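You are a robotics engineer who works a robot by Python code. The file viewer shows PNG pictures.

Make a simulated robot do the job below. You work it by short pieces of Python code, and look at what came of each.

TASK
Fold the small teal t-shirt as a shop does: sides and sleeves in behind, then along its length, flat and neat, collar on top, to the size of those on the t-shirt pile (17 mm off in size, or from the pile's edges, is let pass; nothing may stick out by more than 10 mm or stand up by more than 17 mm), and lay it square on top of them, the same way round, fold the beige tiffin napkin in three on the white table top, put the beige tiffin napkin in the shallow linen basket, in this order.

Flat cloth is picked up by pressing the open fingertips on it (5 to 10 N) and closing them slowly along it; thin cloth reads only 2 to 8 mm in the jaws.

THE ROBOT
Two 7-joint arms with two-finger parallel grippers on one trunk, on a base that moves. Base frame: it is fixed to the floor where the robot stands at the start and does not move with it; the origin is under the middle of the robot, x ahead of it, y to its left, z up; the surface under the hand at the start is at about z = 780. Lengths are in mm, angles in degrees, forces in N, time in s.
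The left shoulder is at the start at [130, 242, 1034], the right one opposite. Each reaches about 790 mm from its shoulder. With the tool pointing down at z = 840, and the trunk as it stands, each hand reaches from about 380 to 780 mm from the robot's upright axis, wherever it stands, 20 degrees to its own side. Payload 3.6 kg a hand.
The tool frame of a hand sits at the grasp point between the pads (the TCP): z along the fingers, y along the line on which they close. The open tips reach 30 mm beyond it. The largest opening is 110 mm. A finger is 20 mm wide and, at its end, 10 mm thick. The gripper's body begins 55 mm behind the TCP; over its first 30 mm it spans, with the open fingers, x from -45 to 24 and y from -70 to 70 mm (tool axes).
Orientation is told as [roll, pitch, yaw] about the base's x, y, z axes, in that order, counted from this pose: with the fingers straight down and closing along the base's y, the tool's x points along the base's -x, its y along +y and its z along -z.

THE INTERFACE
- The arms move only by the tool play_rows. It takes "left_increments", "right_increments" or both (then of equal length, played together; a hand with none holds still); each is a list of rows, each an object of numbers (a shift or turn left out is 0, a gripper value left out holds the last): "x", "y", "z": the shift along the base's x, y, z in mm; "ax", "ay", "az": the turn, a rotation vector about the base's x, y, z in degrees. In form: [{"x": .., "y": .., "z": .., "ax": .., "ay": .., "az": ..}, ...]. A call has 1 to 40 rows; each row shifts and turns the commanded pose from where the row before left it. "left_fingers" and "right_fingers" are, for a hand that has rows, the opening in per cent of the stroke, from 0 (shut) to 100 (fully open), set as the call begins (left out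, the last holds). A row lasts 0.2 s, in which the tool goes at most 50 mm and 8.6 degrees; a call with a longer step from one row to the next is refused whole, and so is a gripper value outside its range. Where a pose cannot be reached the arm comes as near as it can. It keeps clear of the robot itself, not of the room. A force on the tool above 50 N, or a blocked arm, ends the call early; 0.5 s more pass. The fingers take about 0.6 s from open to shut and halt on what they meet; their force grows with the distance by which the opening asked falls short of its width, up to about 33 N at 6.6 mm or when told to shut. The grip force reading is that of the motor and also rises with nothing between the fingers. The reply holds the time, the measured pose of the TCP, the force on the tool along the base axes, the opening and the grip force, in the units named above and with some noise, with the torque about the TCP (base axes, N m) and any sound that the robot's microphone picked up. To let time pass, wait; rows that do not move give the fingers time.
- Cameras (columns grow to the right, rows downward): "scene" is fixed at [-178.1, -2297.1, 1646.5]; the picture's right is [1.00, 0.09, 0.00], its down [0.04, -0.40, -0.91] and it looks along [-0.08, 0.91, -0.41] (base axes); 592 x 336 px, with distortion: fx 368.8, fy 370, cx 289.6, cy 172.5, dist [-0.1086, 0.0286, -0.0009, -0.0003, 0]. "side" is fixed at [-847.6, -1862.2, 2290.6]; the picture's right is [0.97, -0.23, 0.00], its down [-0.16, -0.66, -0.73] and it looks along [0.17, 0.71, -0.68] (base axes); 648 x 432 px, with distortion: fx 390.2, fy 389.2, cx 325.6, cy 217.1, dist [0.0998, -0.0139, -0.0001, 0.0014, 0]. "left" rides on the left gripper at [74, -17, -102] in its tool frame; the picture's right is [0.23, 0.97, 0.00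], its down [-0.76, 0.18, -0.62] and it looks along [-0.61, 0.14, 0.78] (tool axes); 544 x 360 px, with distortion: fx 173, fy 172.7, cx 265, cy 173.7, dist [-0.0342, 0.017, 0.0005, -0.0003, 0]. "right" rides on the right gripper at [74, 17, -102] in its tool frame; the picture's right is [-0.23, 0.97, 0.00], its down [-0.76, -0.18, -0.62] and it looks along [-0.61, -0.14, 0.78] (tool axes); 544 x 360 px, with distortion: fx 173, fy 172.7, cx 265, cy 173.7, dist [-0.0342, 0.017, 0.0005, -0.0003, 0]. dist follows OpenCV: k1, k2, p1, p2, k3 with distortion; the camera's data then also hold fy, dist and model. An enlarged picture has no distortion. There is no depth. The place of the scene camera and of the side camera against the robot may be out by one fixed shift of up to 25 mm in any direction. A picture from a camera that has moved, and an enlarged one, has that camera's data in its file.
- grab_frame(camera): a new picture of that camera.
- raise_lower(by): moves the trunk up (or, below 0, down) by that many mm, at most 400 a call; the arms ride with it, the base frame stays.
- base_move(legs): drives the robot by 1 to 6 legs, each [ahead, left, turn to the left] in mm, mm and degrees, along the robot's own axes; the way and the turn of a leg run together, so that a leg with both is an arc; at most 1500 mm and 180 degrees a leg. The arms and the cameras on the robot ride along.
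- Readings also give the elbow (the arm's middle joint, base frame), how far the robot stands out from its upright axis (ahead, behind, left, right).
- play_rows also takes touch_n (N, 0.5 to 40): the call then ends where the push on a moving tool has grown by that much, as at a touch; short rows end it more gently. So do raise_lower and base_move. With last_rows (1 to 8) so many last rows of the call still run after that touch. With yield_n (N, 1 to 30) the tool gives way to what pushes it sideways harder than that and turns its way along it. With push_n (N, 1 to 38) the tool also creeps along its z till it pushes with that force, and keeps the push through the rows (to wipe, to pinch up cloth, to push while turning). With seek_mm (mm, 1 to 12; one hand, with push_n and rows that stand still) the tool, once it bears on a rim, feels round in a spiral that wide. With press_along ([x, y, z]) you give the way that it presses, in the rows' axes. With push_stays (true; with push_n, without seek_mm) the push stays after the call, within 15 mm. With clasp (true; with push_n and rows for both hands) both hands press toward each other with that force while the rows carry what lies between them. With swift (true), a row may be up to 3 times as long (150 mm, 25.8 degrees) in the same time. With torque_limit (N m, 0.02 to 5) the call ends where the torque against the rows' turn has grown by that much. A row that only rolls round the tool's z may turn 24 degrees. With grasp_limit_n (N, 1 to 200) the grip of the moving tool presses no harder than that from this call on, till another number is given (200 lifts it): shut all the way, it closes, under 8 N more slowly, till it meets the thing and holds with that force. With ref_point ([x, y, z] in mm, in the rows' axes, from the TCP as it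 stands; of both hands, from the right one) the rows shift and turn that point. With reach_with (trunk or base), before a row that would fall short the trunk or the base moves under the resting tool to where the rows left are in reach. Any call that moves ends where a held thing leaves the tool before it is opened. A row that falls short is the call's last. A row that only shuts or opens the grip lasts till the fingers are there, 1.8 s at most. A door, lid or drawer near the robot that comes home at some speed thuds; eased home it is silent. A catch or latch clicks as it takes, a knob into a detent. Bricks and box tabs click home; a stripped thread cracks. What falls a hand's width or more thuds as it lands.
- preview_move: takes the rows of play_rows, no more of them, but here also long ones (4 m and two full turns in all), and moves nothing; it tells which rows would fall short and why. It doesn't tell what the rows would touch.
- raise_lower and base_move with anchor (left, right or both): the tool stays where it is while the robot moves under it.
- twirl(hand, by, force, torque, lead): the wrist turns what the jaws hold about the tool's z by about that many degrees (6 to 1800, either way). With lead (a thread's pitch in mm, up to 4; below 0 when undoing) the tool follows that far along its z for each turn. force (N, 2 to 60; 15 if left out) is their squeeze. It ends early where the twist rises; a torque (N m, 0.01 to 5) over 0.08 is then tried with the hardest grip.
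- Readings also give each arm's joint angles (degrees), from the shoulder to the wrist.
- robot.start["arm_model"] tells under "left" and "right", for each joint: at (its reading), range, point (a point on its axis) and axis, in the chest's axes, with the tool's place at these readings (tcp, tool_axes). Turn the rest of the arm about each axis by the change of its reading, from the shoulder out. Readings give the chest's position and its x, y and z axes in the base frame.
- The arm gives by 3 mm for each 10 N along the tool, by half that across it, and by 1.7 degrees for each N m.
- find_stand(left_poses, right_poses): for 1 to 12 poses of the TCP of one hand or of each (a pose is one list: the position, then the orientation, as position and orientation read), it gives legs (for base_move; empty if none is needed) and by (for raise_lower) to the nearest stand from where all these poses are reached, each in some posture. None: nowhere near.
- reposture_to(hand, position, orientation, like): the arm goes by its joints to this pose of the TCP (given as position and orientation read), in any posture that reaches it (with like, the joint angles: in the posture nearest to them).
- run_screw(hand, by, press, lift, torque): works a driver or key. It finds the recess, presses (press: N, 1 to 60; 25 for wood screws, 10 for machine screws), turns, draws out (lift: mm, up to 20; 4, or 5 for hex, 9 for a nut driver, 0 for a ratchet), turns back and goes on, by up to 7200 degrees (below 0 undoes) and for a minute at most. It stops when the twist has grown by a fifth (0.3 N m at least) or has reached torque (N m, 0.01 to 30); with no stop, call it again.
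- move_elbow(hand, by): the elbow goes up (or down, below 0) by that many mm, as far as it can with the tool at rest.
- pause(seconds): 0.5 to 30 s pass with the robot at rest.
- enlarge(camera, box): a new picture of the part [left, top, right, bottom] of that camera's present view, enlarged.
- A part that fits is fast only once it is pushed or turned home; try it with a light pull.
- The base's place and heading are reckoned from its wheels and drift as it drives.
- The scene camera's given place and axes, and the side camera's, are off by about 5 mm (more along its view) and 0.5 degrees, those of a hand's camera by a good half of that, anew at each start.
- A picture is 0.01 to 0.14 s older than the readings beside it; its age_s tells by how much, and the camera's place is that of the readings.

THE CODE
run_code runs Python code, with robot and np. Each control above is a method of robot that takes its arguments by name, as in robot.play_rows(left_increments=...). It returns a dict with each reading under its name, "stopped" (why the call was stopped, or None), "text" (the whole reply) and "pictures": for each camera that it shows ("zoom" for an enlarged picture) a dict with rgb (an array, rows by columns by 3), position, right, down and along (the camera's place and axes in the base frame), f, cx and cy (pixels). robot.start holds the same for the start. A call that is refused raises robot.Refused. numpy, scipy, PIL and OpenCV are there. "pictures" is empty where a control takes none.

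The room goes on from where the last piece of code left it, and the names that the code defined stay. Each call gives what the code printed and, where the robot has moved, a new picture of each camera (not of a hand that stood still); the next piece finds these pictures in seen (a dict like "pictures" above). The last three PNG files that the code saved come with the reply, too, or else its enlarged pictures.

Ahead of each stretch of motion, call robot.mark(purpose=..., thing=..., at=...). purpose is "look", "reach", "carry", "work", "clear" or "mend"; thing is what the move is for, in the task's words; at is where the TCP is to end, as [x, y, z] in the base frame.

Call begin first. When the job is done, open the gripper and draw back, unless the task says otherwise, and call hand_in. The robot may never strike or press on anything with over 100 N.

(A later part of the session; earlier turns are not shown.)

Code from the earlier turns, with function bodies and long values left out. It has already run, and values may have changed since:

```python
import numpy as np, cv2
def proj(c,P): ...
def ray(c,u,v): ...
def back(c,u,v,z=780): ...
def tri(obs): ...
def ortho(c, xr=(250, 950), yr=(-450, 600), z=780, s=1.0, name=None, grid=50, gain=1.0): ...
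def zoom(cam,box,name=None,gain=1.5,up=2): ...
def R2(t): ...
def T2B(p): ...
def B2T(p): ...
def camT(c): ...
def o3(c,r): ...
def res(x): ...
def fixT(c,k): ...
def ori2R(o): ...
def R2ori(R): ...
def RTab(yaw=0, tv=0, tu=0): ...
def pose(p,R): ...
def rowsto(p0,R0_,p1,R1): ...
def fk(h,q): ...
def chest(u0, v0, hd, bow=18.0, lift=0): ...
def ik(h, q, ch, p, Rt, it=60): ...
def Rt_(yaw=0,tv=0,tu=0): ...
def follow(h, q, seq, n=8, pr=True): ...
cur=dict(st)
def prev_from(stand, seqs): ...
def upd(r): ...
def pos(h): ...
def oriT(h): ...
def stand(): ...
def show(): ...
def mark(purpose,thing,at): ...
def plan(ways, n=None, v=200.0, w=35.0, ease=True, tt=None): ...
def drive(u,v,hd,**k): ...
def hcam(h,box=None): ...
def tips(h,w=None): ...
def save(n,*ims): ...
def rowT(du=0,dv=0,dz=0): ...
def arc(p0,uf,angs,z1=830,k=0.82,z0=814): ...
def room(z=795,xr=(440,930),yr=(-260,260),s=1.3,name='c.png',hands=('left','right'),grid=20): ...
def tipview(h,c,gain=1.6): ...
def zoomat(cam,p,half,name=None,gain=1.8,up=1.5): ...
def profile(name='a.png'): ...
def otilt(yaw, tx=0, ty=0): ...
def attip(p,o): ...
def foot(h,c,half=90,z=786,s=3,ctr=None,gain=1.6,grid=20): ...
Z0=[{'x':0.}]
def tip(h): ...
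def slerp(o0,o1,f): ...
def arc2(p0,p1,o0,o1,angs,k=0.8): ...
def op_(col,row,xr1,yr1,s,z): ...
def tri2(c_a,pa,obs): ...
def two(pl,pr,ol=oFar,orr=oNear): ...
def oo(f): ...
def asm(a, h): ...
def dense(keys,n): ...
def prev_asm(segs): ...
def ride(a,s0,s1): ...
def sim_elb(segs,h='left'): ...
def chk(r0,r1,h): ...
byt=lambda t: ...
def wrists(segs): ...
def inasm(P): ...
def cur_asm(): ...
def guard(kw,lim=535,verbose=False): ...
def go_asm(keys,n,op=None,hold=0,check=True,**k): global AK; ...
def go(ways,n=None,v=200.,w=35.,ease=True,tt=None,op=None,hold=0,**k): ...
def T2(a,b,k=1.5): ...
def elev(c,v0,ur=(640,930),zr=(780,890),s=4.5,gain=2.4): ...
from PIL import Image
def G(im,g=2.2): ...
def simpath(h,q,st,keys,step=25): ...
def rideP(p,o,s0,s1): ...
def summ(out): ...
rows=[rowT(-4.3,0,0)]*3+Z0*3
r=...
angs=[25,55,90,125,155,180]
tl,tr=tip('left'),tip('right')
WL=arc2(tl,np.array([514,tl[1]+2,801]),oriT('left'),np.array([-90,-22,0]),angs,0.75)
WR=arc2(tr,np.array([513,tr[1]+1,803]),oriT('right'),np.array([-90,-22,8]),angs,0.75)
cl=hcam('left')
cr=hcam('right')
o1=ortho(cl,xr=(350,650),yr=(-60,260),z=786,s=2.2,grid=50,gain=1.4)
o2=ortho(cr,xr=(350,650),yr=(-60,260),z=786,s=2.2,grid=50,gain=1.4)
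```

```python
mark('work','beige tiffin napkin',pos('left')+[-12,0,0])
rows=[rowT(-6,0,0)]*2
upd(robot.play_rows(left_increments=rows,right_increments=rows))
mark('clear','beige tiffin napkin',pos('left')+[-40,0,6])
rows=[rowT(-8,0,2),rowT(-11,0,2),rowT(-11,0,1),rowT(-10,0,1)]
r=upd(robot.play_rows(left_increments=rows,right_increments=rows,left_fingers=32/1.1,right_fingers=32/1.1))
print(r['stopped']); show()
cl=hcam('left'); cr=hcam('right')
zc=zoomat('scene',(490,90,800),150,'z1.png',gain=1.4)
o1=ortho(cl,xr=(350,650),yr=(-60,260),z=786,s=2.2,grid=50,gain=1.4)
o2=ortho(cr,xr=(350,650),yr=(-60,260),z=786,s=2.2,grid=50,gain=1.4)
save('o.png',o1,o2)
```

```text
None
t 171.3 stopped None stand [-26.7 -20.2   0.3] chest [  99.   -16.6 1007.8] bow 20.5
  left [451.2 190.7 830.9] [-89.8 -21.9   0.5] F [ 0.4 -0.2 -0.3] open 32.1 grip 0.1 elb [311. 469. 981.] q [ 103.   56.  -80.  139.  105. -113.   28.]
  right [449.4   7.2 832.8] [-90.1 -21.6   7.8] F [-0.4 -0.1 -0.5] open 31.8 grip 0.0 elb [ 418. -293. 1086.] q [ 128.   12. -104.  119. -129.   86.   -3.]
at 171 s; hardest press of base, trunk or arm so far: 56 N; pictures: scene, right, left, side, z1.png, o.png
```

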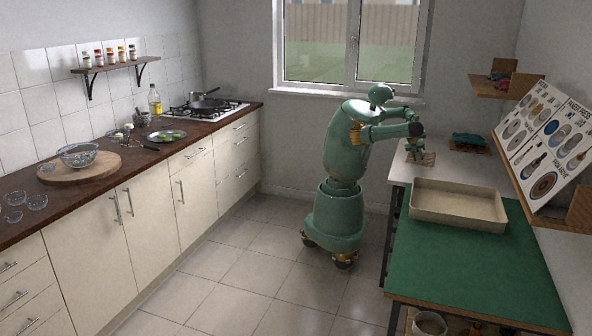

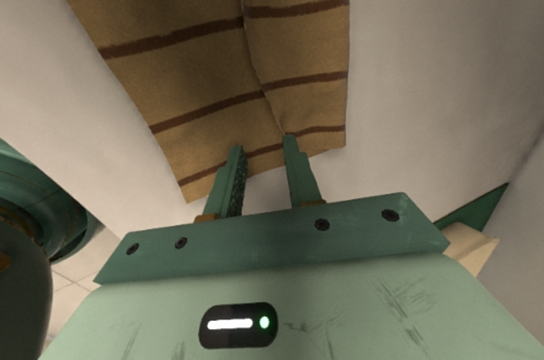

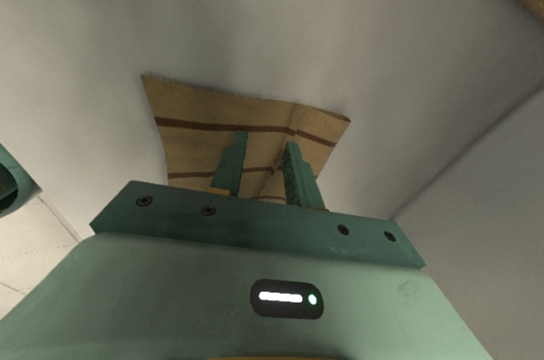

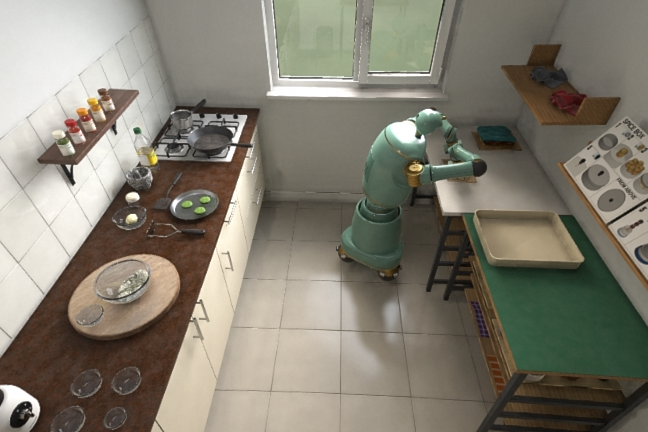

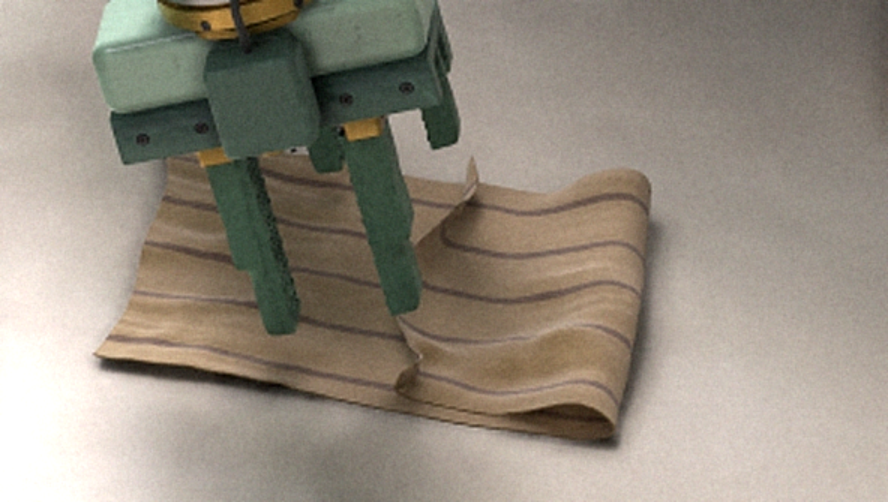

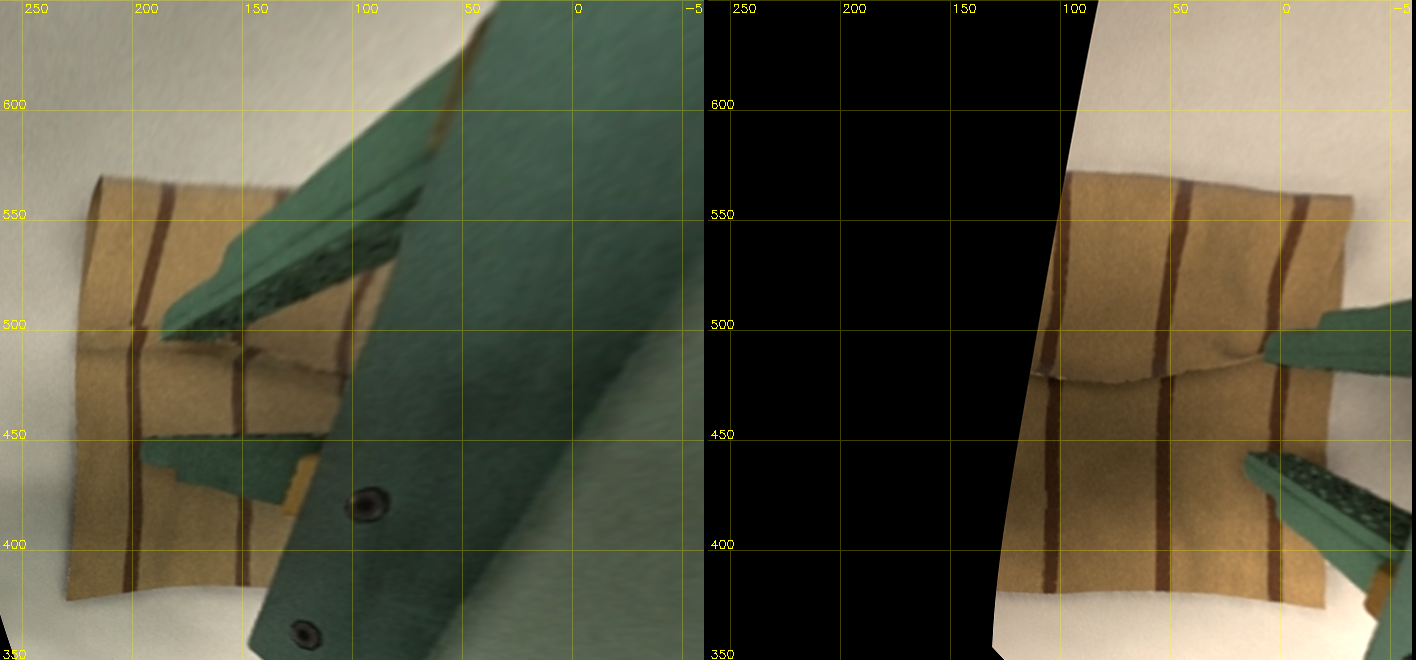

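```python
show()
zc=zoomat('scene',(500,0,795),90,'z1.png',gain=1.4)
zc2=zoomat('scene',(500,200,795),90,'z2.png',gain=1.4)
cl=hcam('left',[190,60,400,200]); cr=hcam('right',[160,0,400,200])
g=lambda c:np.clip(np.array(Image.fromarray(c['rgb']).resize((816,540)))*1.8,0,255).astype(np.uint8)
save('h.png',g(cl),g(cr))
```

```text
t 171.3 stopped None stand [-26.7 -20.2   0.3] chest [  99.   -16.6 1007.8] bow 20.5
  left [451.2 190.7 830.9] [-89.8 -21.9   0.5] F [ 0.4 -0.2 -0.3] open 32.1 grip 0.1 elb [311. 469. 981.] q [ 103.   56.  -80.  139.  105. -113.   28.]
  right [449.4   7.2 832.8] [-90.1 -21.6   7.8] F [-0.4 -0.1 -0.5] open 31.8 grip 0.0 elb [ 418. -293. 1086.] q [ 128.   12. -104.  119. -129.   86.   -3.]
at 171 s; hardest press of base, trunk or arm so far: 56 N; pictures: z1.png, z2.png, h.png
```

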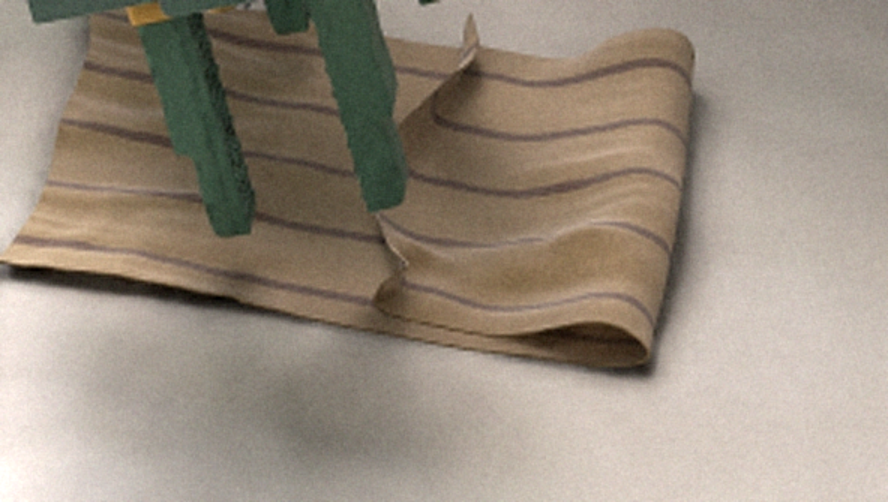

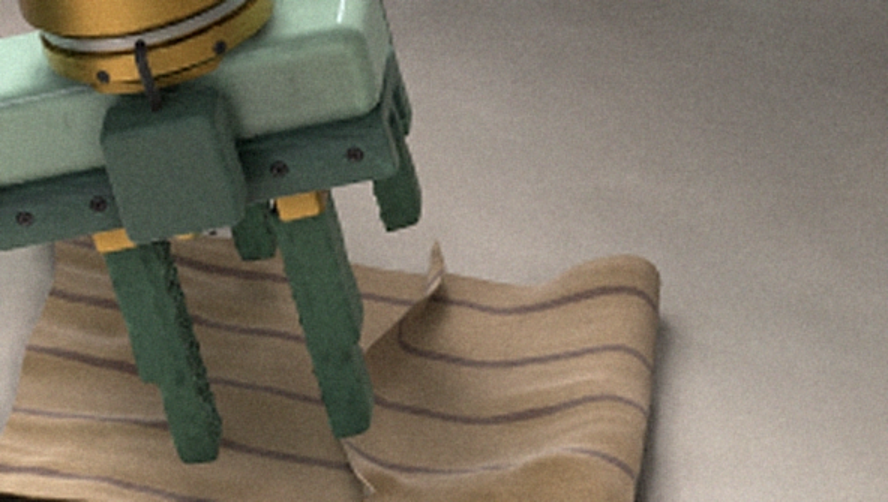

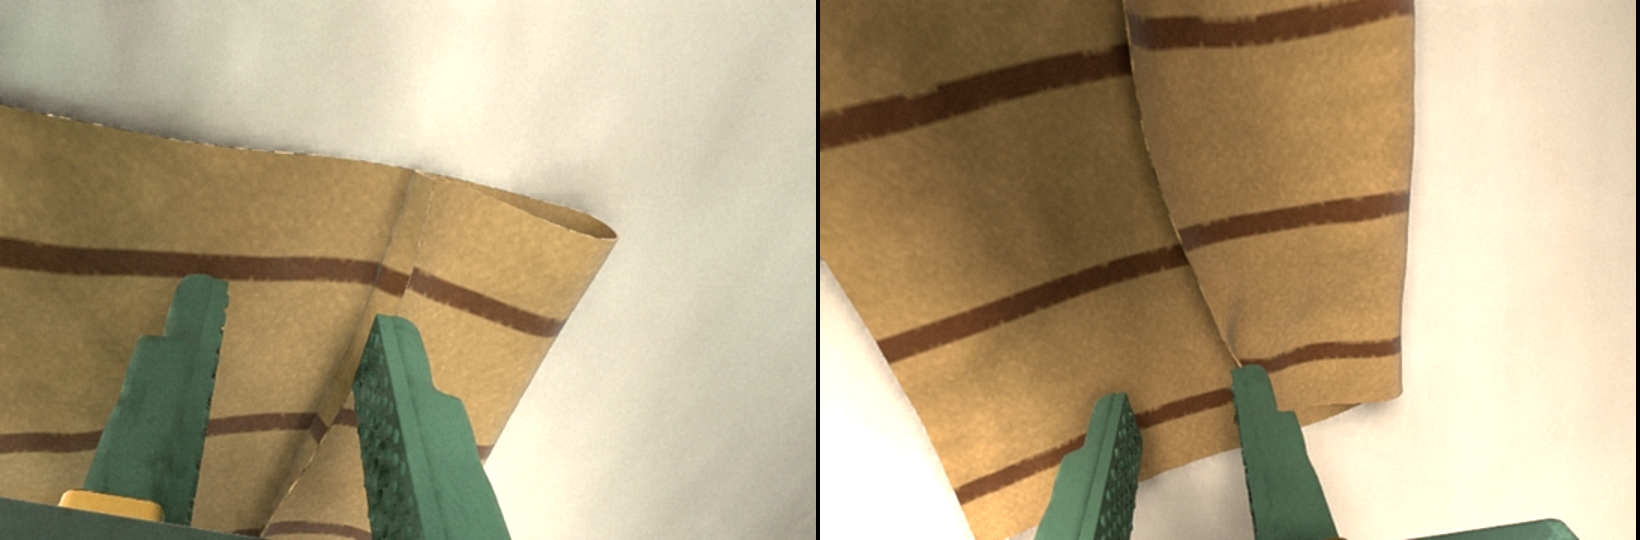

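```python
mark('work','beige tiffin napkin',(452,190,819))
go({'left':[((478,190,838),(-90,-10,0)),((492,190,829),(-90,0,0)),((489,190,819.5),(-90,0,0)),((470,190,818.5),(-90,0,0)),((458,190,818),(-90,0,0))],
    'right':[((477,7,839),(-90,-10,4)),((491,8,830),(-90,0,0)),((488,8,820.5),(-90,0,0)),((469,8,819.5),(-90,0,0)),((457,8,819),(-90,0,0))]},n=12)
show()
zc=zoomat('scene',(480,70,795),120,'z1.png',gain=1.4)
cl=hcam('left',[160,40,400,200]); cr=hcam('right',[160,0,400,200])
save('h.png',g(cl),g(cr))
```

```text
t 174.0 stopped None stand [-26.7 -20.2   0.3] chest [  98.9  -16.7 1007.8] bow 20.5
  left [457.2 190.4 817.9] [-90.   -0.2  -0.3] F [ 0.2 -0.1 -0.3] open 32.1 grip 0.1 elb [331. 452. 987.] q [ 106.   51.  -83.  122.  127. -115.   18.]
  right [456.8   7.8 819.3] [-90.1  -0.2   0.1] F [ 0.5  0.1 -0.3] open 31.8 grip 0.1 elb [ 424. -275. 1068.] q [ 124.    8. -103.  100. -106.   92.  -28.]
at 174 s; hardest press of base, trunk or arm so far: 56 N; pictures: scene, right, left, side, z1.png, h.png
```

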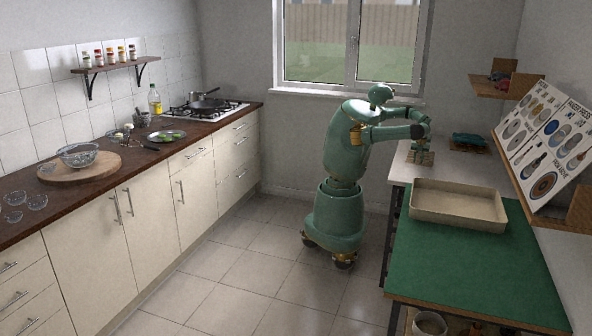

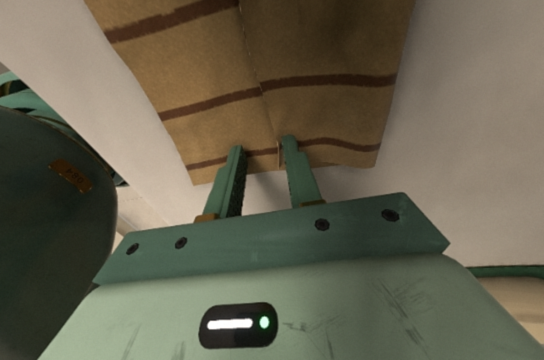

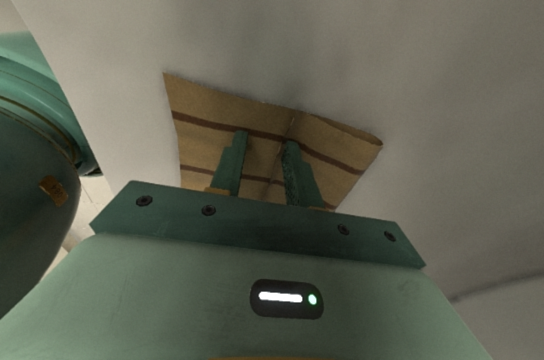

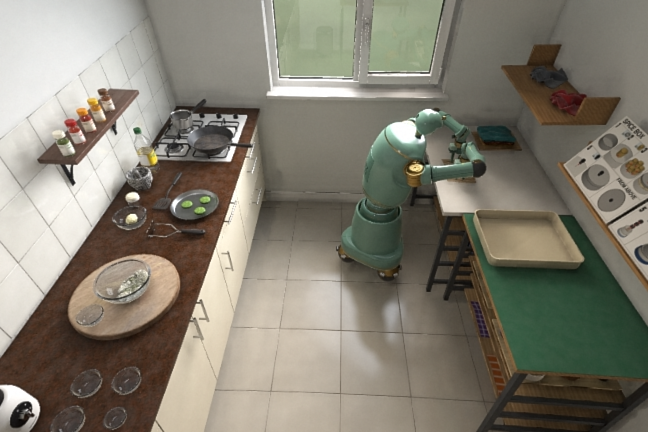

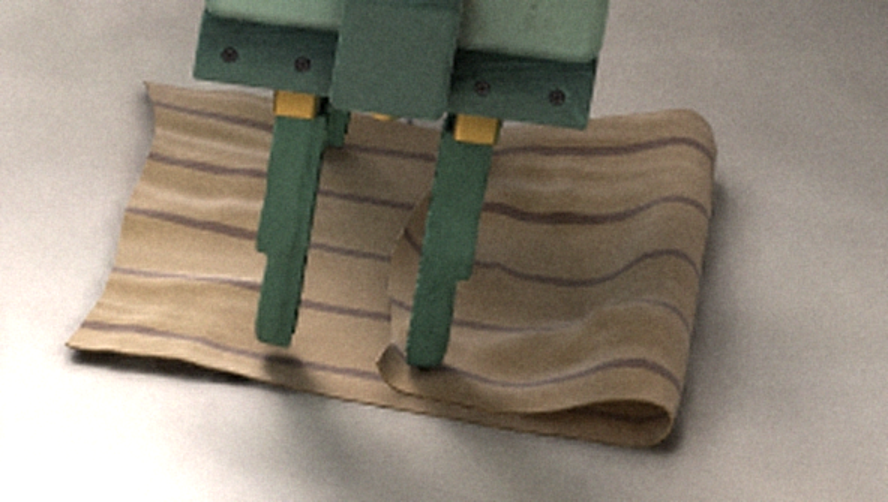

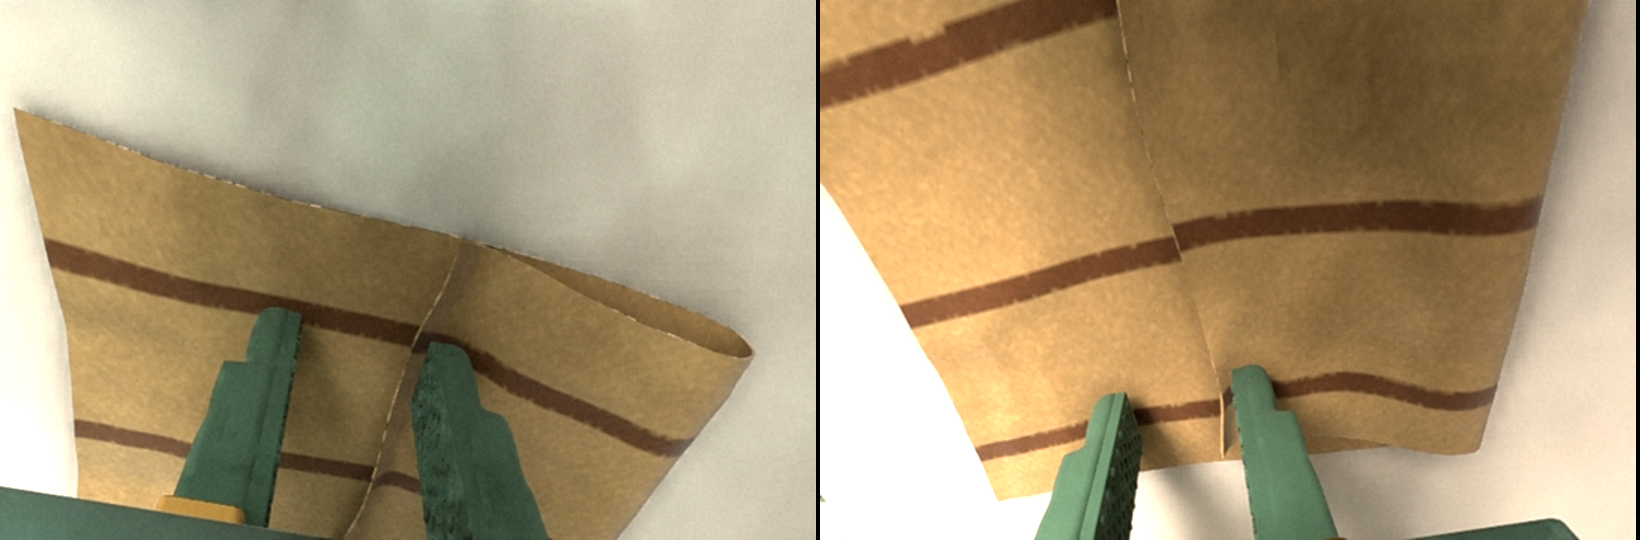

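```python
cl=hcam('left'); cr=hcam('right')
o1=ortho(cl,xr=(340,600),yr=(-60,260),z=785,s=2.4,grid=20,gain=1.6)
o2=ortho(cr,xr=(340,600),yr=(-60,260),z=785,s=2.4,grid=20,gain=1.6)
save('o.png',o1,o2)
zc=zoomat('scene',(470,0,792),100,None)
e=elev(zc,-24,ur=(350,590),zr=(765,830),s=5,gain=1.3)
save('e.png',e)
```

```text
at 174 s; hardest press of base, trunk or arm so far: 56 N; pictures: o.png, e.png
```

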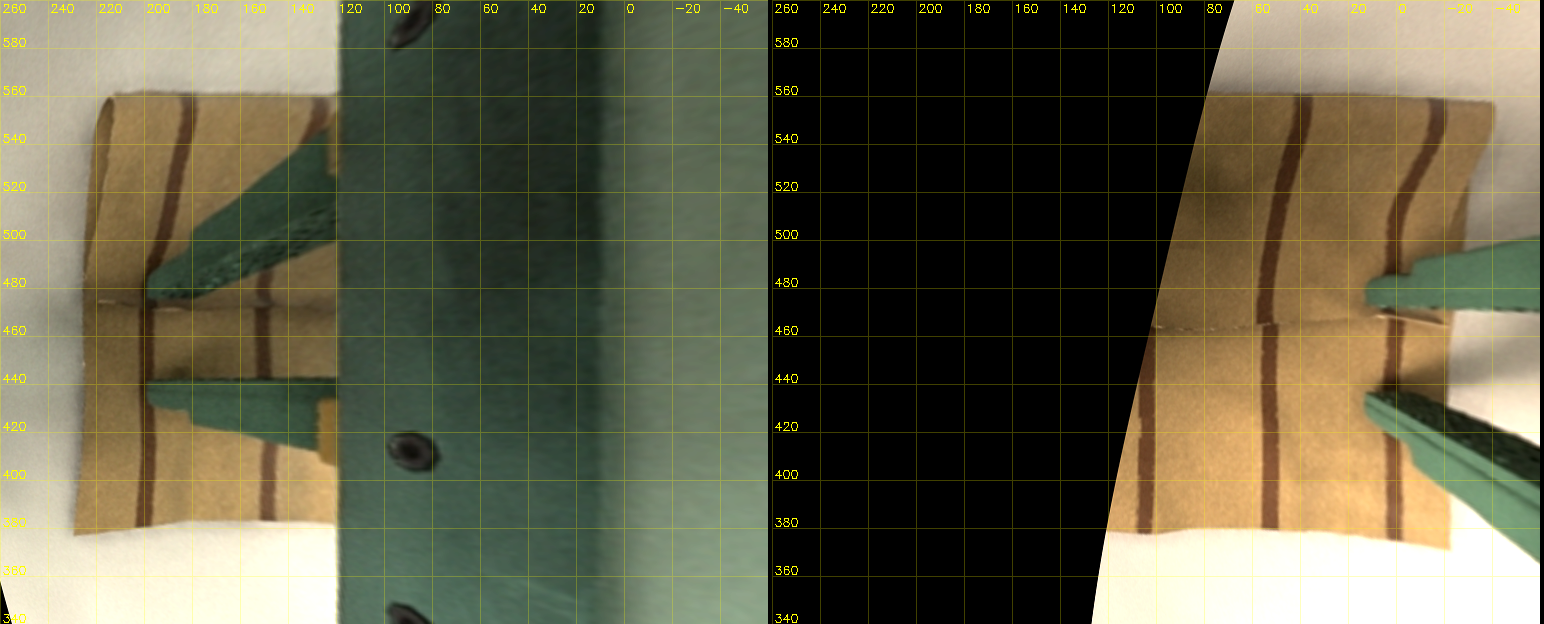

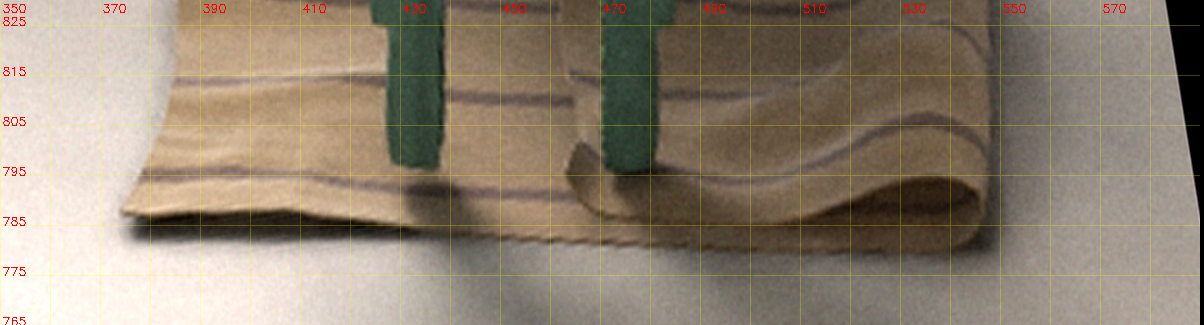

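```python
mark('reach','beige tiffin napkin',(397,192,813))
go({'left':[((459,190,836),(-90,0,0)),((425,191,842),(-90,0,0)),((397,192,828),(-90,0,0))],
    'right':[((459,8,837),(-90,0,0)),((423,9,843),(-90,0,0)),((391.5,10,829),(-90,0,0))]},n=6)
show()
cl=hcam('left'); cr=hcam('right')
save('f.png',foot('left',cl,half=90,z=785,s=3.5),foot('right',cr,half=90,z=785,s=3.5))
zc=zoomat('scene',(470,70,795),120,'z1.png',gain=1.4)
```

```text
t 175.6 stopped None stand [-26.7 -20.2   0.3] chest [  98.9  -16.7 1007.8] bow 20.5
  left [396.6 191.7 828.5] [-90.    0.    0.3] F [ 0.4 -0.1 -0.2] open 32.1 grip 0.1 elb [ 314.  468. 1001.] q [ 110.   56.  -85.  135.  131. -115.   27.]
  right [391.2  10.3 829.2] [-90.2   0.2  -0.1] F [ 0.1  0.3 -0.1] open 31.8 grip 0.1 elb [ 422. -272. 1076.] q [ 125.    8. -100.  112. -107.   93.  -16.]
at 176 s; hardest press of base, trunk or arm so far: 56 N; pictures: scene, right, left, side, f.png, z1.png
```

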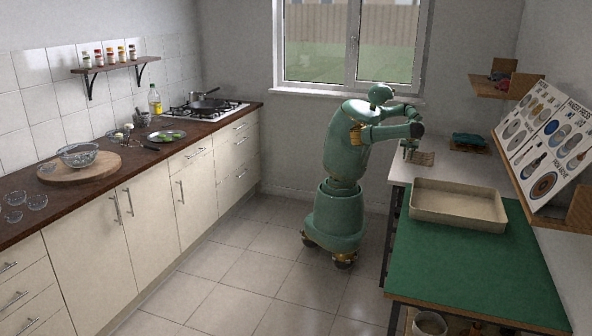

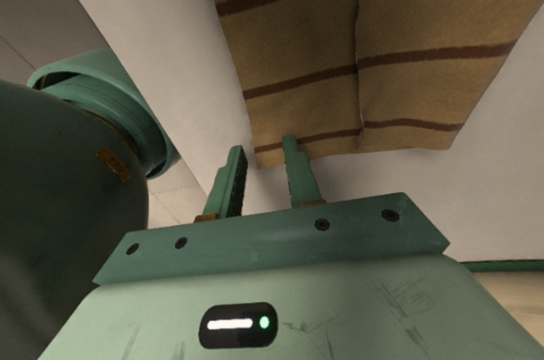

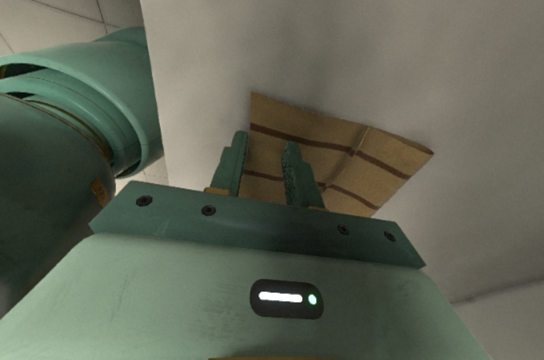

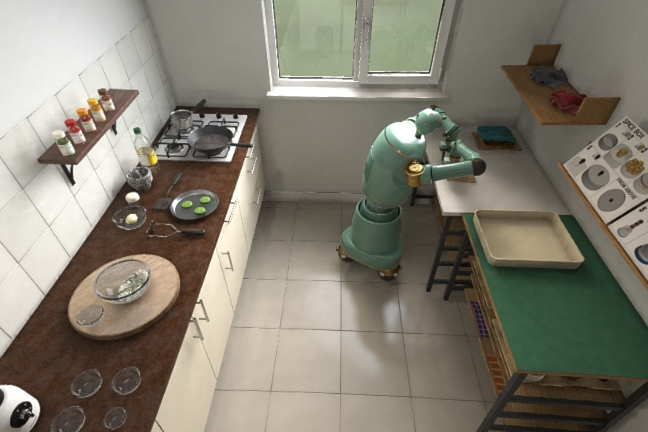

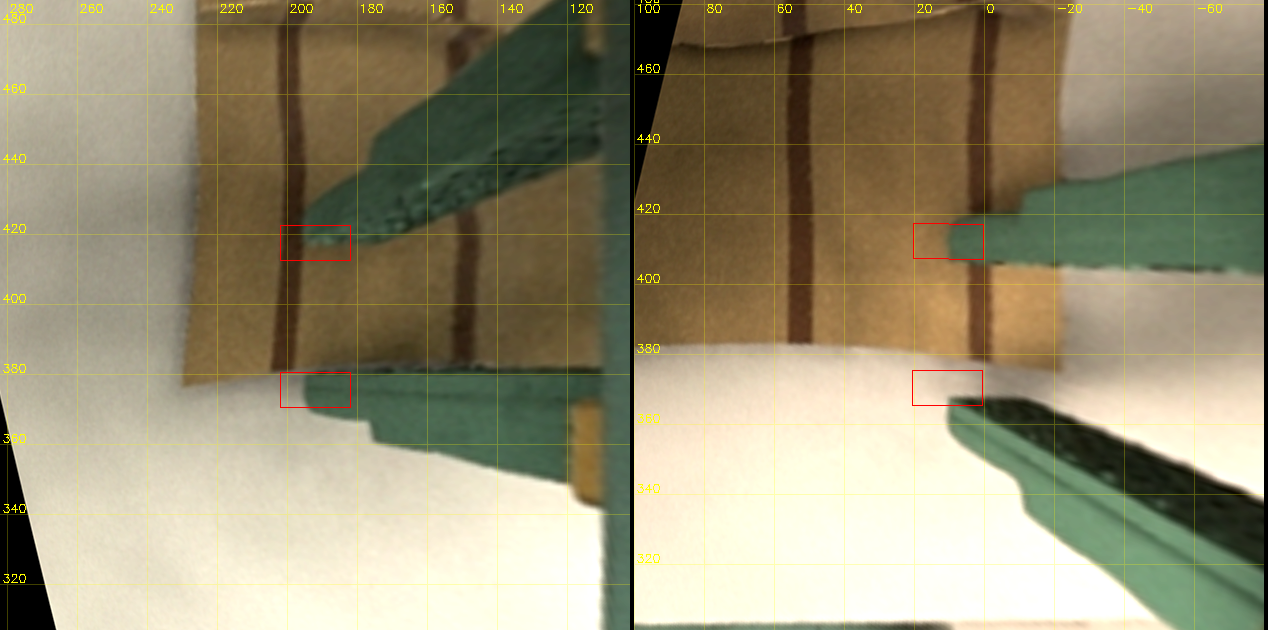

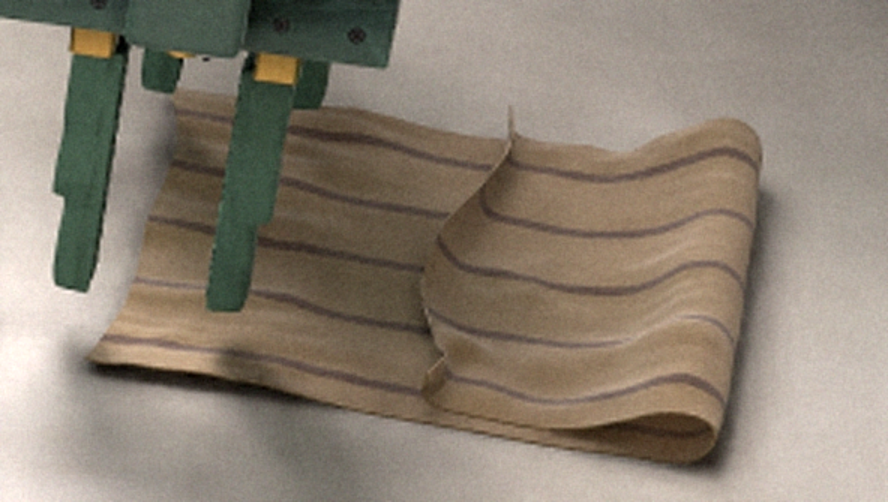

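```python
mark('reach','beige tiffin napkin',(396,192,813))
go({'left':[((396,192,817.5),(-90,0,0))],'right':[((393.5,10,818),(-90,0,0))]},n=2)
r=upd(robot.play_rows(left_increments=Z0*5,right_increments=Z0*5,push_n=7)); show()
rows=[rowT(4.3,0,0)]*3+Z0*3
r=upd(robot.play_rows(left_increments=rows,right_increments=rows,left_fingers=0,right_fingers=0,push_n=7,grasp_limit_n=12))
print(r['stopped']); show()
cl=hcam('left'); cr=hcam('right')
save('f.png',foot('left',cl,half=90,z=785,s=3.5),foot('right',cr,half=90,z=785,s=3.5))
zc=zoomat('scene',(470,70,795),120,'z1.png',gain=1.4)
```

```text
t 177.7 stopped None stand [-26.7 -20.2   0.3] chest [  98.2  -16.9 1008.1] bow 20.5
  left [396.  191.7 812.3] [-90.    0.    0.1] F [0.2 1.4 9.7] open 32.1 grip 0.1 elb [313. 468. 990.] q [ 107.   56.  -85.  135.  127. -113.   26.]
  right [393.4   9.6 812.9] [-89.7  -0.5   0.1] F [-0.1 -0.   6.9] open 31.8 grip 0.0 elb [ 424. -272. 1067.] q [ 124.    8. -102.  112. -109.   91.  -15.]
None
t 179.4 stopped None stand [-26.6 -20.2   0.3] chest [  98.6  -17.  1008. ] bow 20.5
  left [409.3 191.3 812.4] [-90.   -0.1  -0.1] F [-0.2  0.   6.4] open 7.8 grip 0.9 elb [316. 465. 989.] q [ 106.   55.  -85.  133.  126. -113.   24.]
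  right [407.6   9.7 812.9] [-90.   -0.4  -0.1] F [1.9 0.  8.8] open 8.7 grip 1.2 elb [ 424. -272. 1067.] q [ 124.    8. -102.  110. -108.   91.  -17.]
at 180 s; hardest press of base, trunk or arm so far: 56 N; pictures: scene, right, left, side, f.png, z1.png
```

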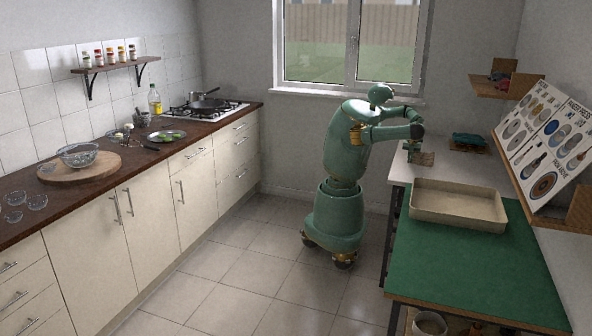

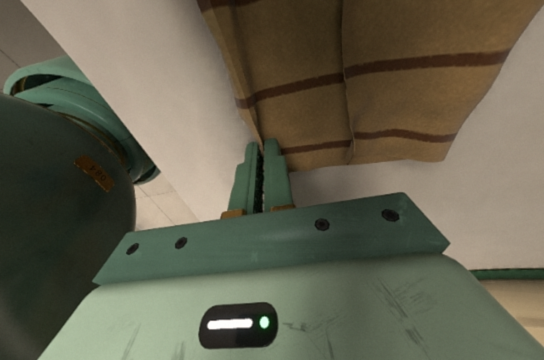

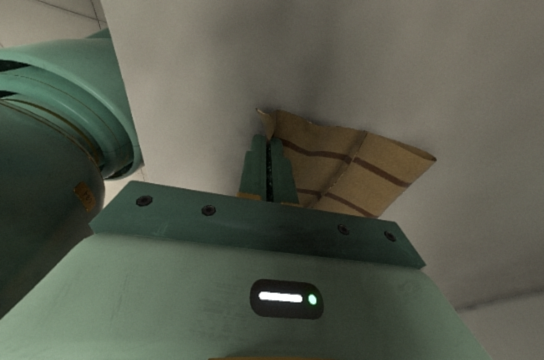

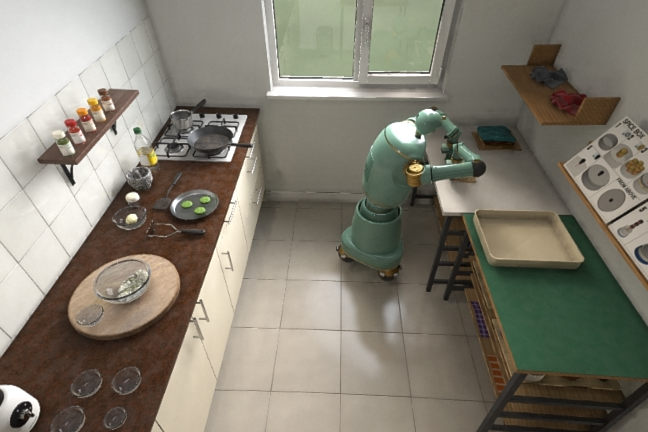

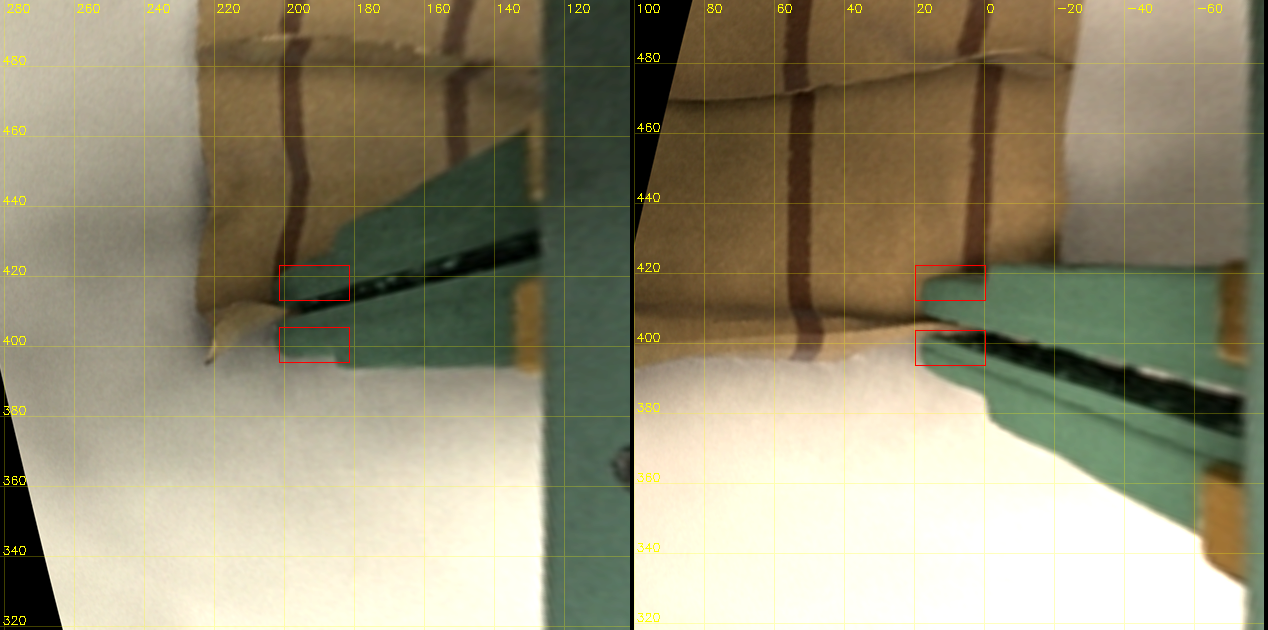

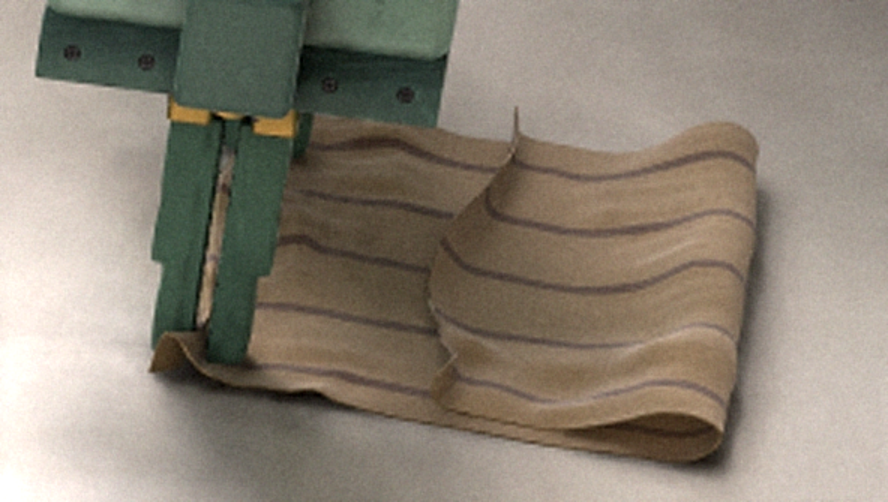

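```python
r=upd(robot.play_rows(left_increments=Z0*2,right_increments=Z0*2)); show()
ok=cur['left_opening']<4.5 and cur['right_opening']<4.5 and cur['left_opening']>0.6 and cur['right_opening']>0.6
if ok:
    tl,tr=tip('left'),tip('right')
    WL=arc2(tl,np.array([524,tl[1]-1,809]),oriT('left'),np.array([-90,28,0]),angs,0.72)
    WR=arc2(tr,np.array([523,tr[1]-1,809]),oriT('right'),np.array([-90,28,0]),angs,0.72)
    mark('work','beige tiffin napkin',WL[-1][0])
    go({'left':WL,'right':WR},n=12)
    show(); print(tip('left'),tip('right'))
    cl=hcam('left'); cr=hcam('right')
    zc=zoomat('scene',(510,70,800),120,'z1.png',gain=1.4)
    o1=ortho(cl,xr=(420,620),yr=(-60,260),z=790,s=2.4,grid=20,gain=1.6)
    o2=ortho(cr,xr=(420,620),yr=(-60,260),z=790,s=2.4,grid=20,gain=1.6)
    save('o.png',o1,o2)
    zc=zoomat('scene',(510,0,792),100,None)
    save('e.png',elev(zc,-24,ur=(420,600),zr=(765,840),s=6,gain=1.3))
```

```text
t 180.7 stopped None stand [-26.7 -20.2   0.3] chest [  98.4  -16.8 1008. ] bow 20.5
  left [409.  191.1 812.5] [-90.    0.    0.2] F [-0.4  0.3  5.8] open 2.1 grip 14.3 elb [317. 464. 990.] q [ 106.   55.  -85.  133.  127. -114.   25.]
  right [406.5   9.9 813.2] [-89.7  -0.1   0.1] F [1.  0.1 8.7] open 2.1 grip 14.3 elb [ 424. -273. 1066.] q [ 124.    8. -102.  110. -108.   91.  -18.]
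t 184.6 stopped None stand [-26.7 -20.2   0.3] chest [  99.   -16.6 1007.7] bow 20.5
  left [538.1 191.5 830.8] [-89.5  27.3  -0.4] F [ 0.1 -1.3 -0.6] open 2.1 grip 14.2 elb [ 394.  366. 1028.] q [ 117.   32. -101.   76.  164. -130.    2.]
  right [537.3   8.9 832.8] [-90.1  28.1  -0. ] F [-0.4  1.7  0.1] open 2.1 grip 14.0 elb [ 423. -194. 1039.] q [ 120.   -7. -111.   47.  -89.  122.  -82.]
[524.3 191.3 804.1] [523.1   8.9 806.3]
at 185 s; hardest press of base, trunk or arm so far: 56 N; pictures: scene, right, left, side, z1.png, o.png, e.png
```

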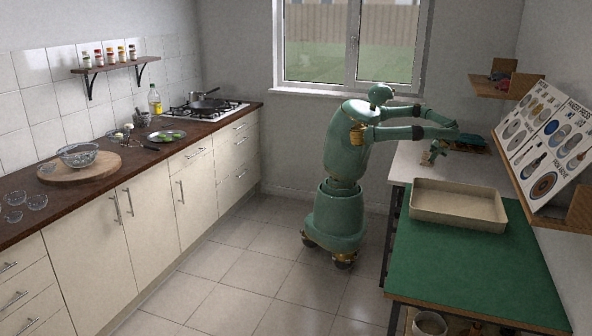

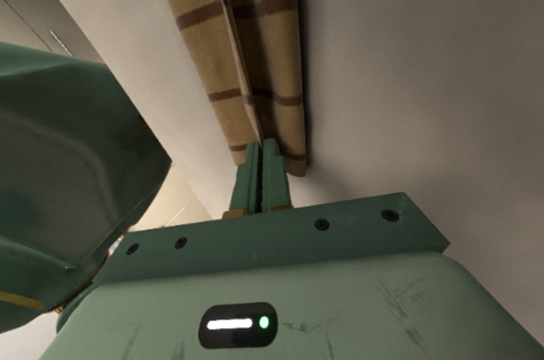

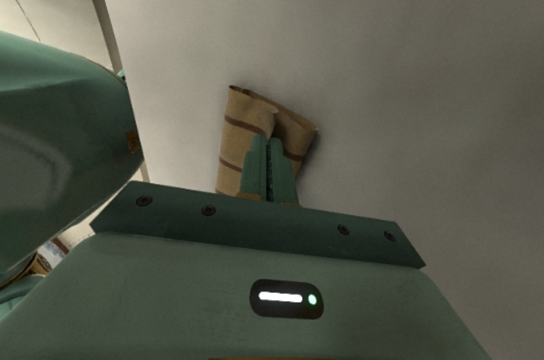

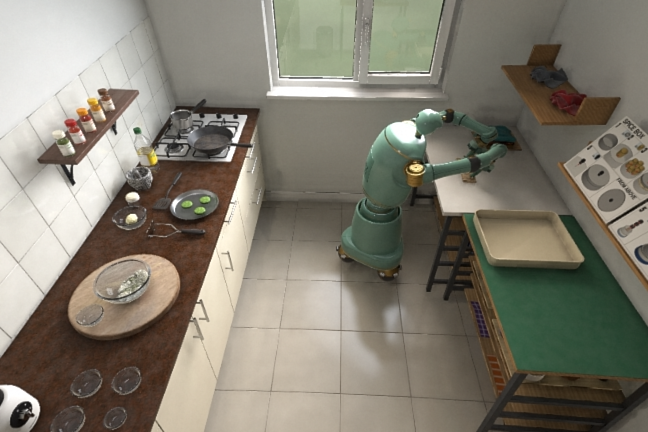

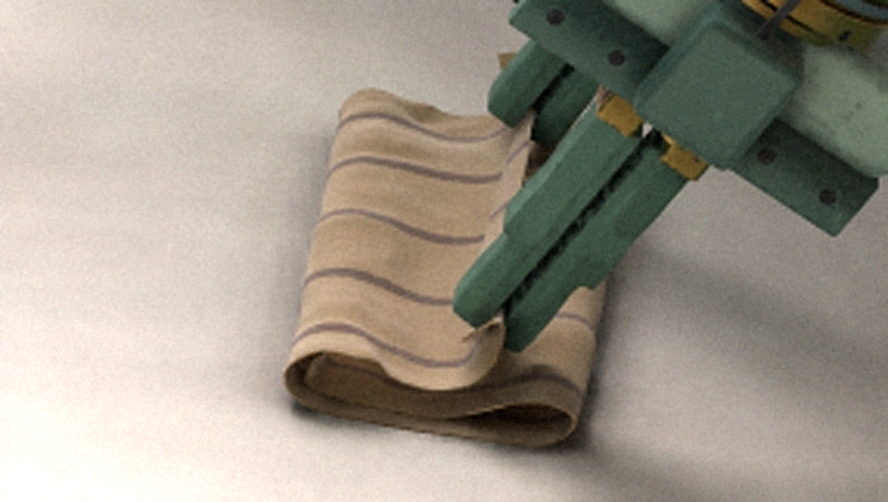

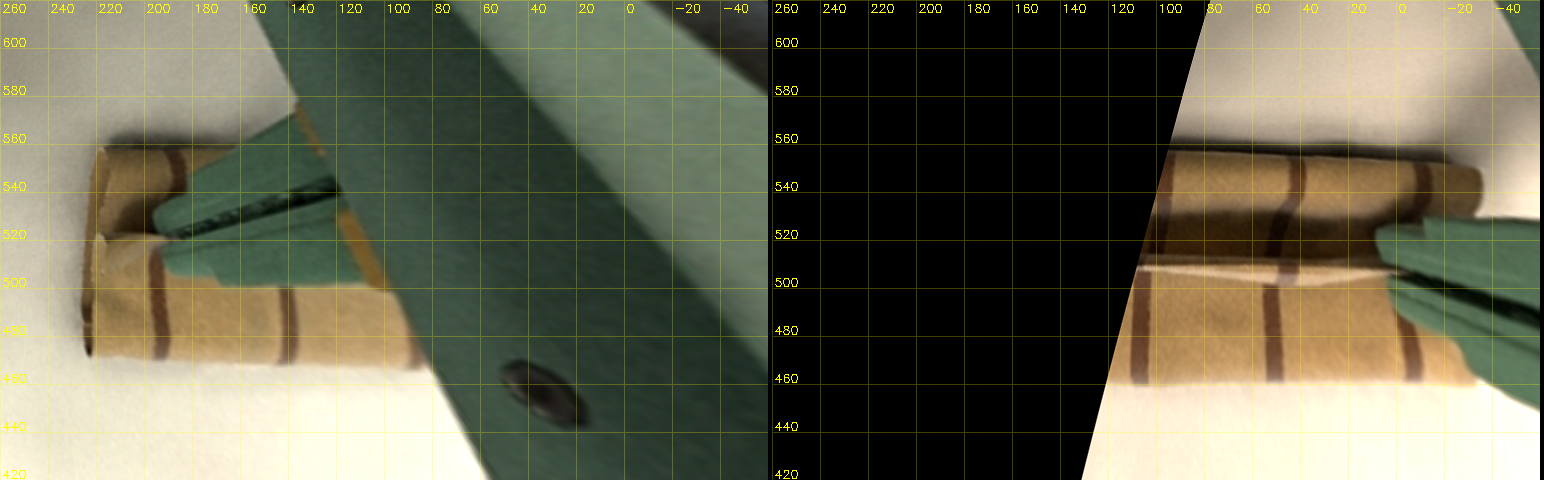

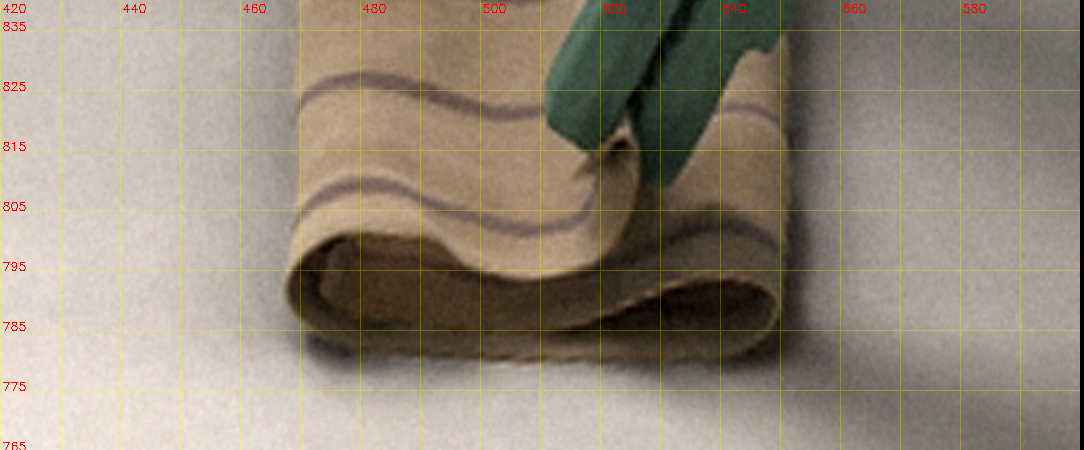

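```python
tl,tr=tip('left'),tip('right')
def rel(t): return [(attip(t+[6,0,3],(-90,24,0)),(-90,24,0)),(attip(t+[20,0,6],(-90,14,0)),(-90,14,0)),(attip(t+[30,0,10],(-90,6,0)),(-90,6,0)),(attip(t+[30,0,30],(-90,0,0)),(-90,0,0))]
A_,B_=rel(tl),rel(tr)
print(A_[0])
if isinstance(A_[0][0],tuple):
    A_=[a[0] for a in A_]; B_=[b[0] for b in B_]
print(A_,B_)
```

```text
(array([542.5, 191.3, 834.5]), (-90, 24, 0))
[(array([542.5, 191.3, 834.5]), (-90, 24, 0)), (array([551.6, 191.3, 839.3]), (-90, 14, 0)), (array([557.4, 191.3, 844. ]), (-90, 6, 0)), (array([554.3, 191.3, 864.1]), (-90, 0, 0))] [(array([541.3,   8.9, 836.7]), (-90, 24, 0)), (array([550.4,   8.9, 841.4]), (-90, 14, 0)), (array([556.3,   8.9, 846.2]), (-90, 6, 0)), (array([553.1,   8.9, 866.3]), (-90, 0, 0))]
at 185 s; hardest press of base, trunk or arm so far: 56 N; pictures: none, as the robot has not moved
```

```python
def rel(t): return [(attip(t+[6,0,3],(-90,25,0)),(-90,25,0)),(attip(t+[18,0,6],(-90,17,0)),(-90,17,0)),(attip(t+[24,0,14],(-90,8,0)),(-90,8,0)),(attip(t+[20,0,36],(-90,0,0)),(-90,0,0))]
A_,B_=rel(tl),rel(tr)
mark('clear','beige tiffin napkin',A_[-1][0])
go({'left':A_,'right':B_},n=7,op={'left':36,'right':36})
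show()
def look_n(uc=510):
    global cl,cr
    cl=hcam('left'); cr=hcam('right')
    zoomat('scene',(uc,70,800),120,'z1.png',gain=1.4)
    o1=ortho(cl,xr=(uc-90,uc+110),yr=(-60,260),z=790,s=2.4,grid=20,gain=1.6)
    o2=ortho(cr,xr=(uc-90,uc+110),yr=(-60,260),z=790,s=2.4,grid=20,gain=1.6)
    save('o.png',o1,o2)
    zc=zoomat('scene',(uc,0,792),100,None)
    save('e.png',elev(zc,-24,ur=(uc-90,uc+90),zr=(765,840),s=6,gain=1.3))
look_n()
```

```text
t 186.6 stopped None stand [-26.7 -20.2   0.3] chest [  99.1  -16.6 1007.6] bow 20.5
  left [545.  190.1 872.1] [-90.    1.1   0.3] F [ 0.5 -0.2 -0.5] open 36.0 grip 0.0 elb [ 365.  413. 1041.] q [ 120.   42.  -91.   98.  137. -116.    5.]
  right [543.1   9.3 871.1] [-90.    0.1  -0.1] F [-0.1  0.3 -0.3] open 36.0 grip 0.1 elb [ 418. -251. 1093.] q [ 129.    4. -104.   77.  -99.   98.  -50.]
at 187 s; hardest press of base, trunk or arm so far: 56 N; pictures: scene, right, left, side, z1.png, o.png, e.png
```

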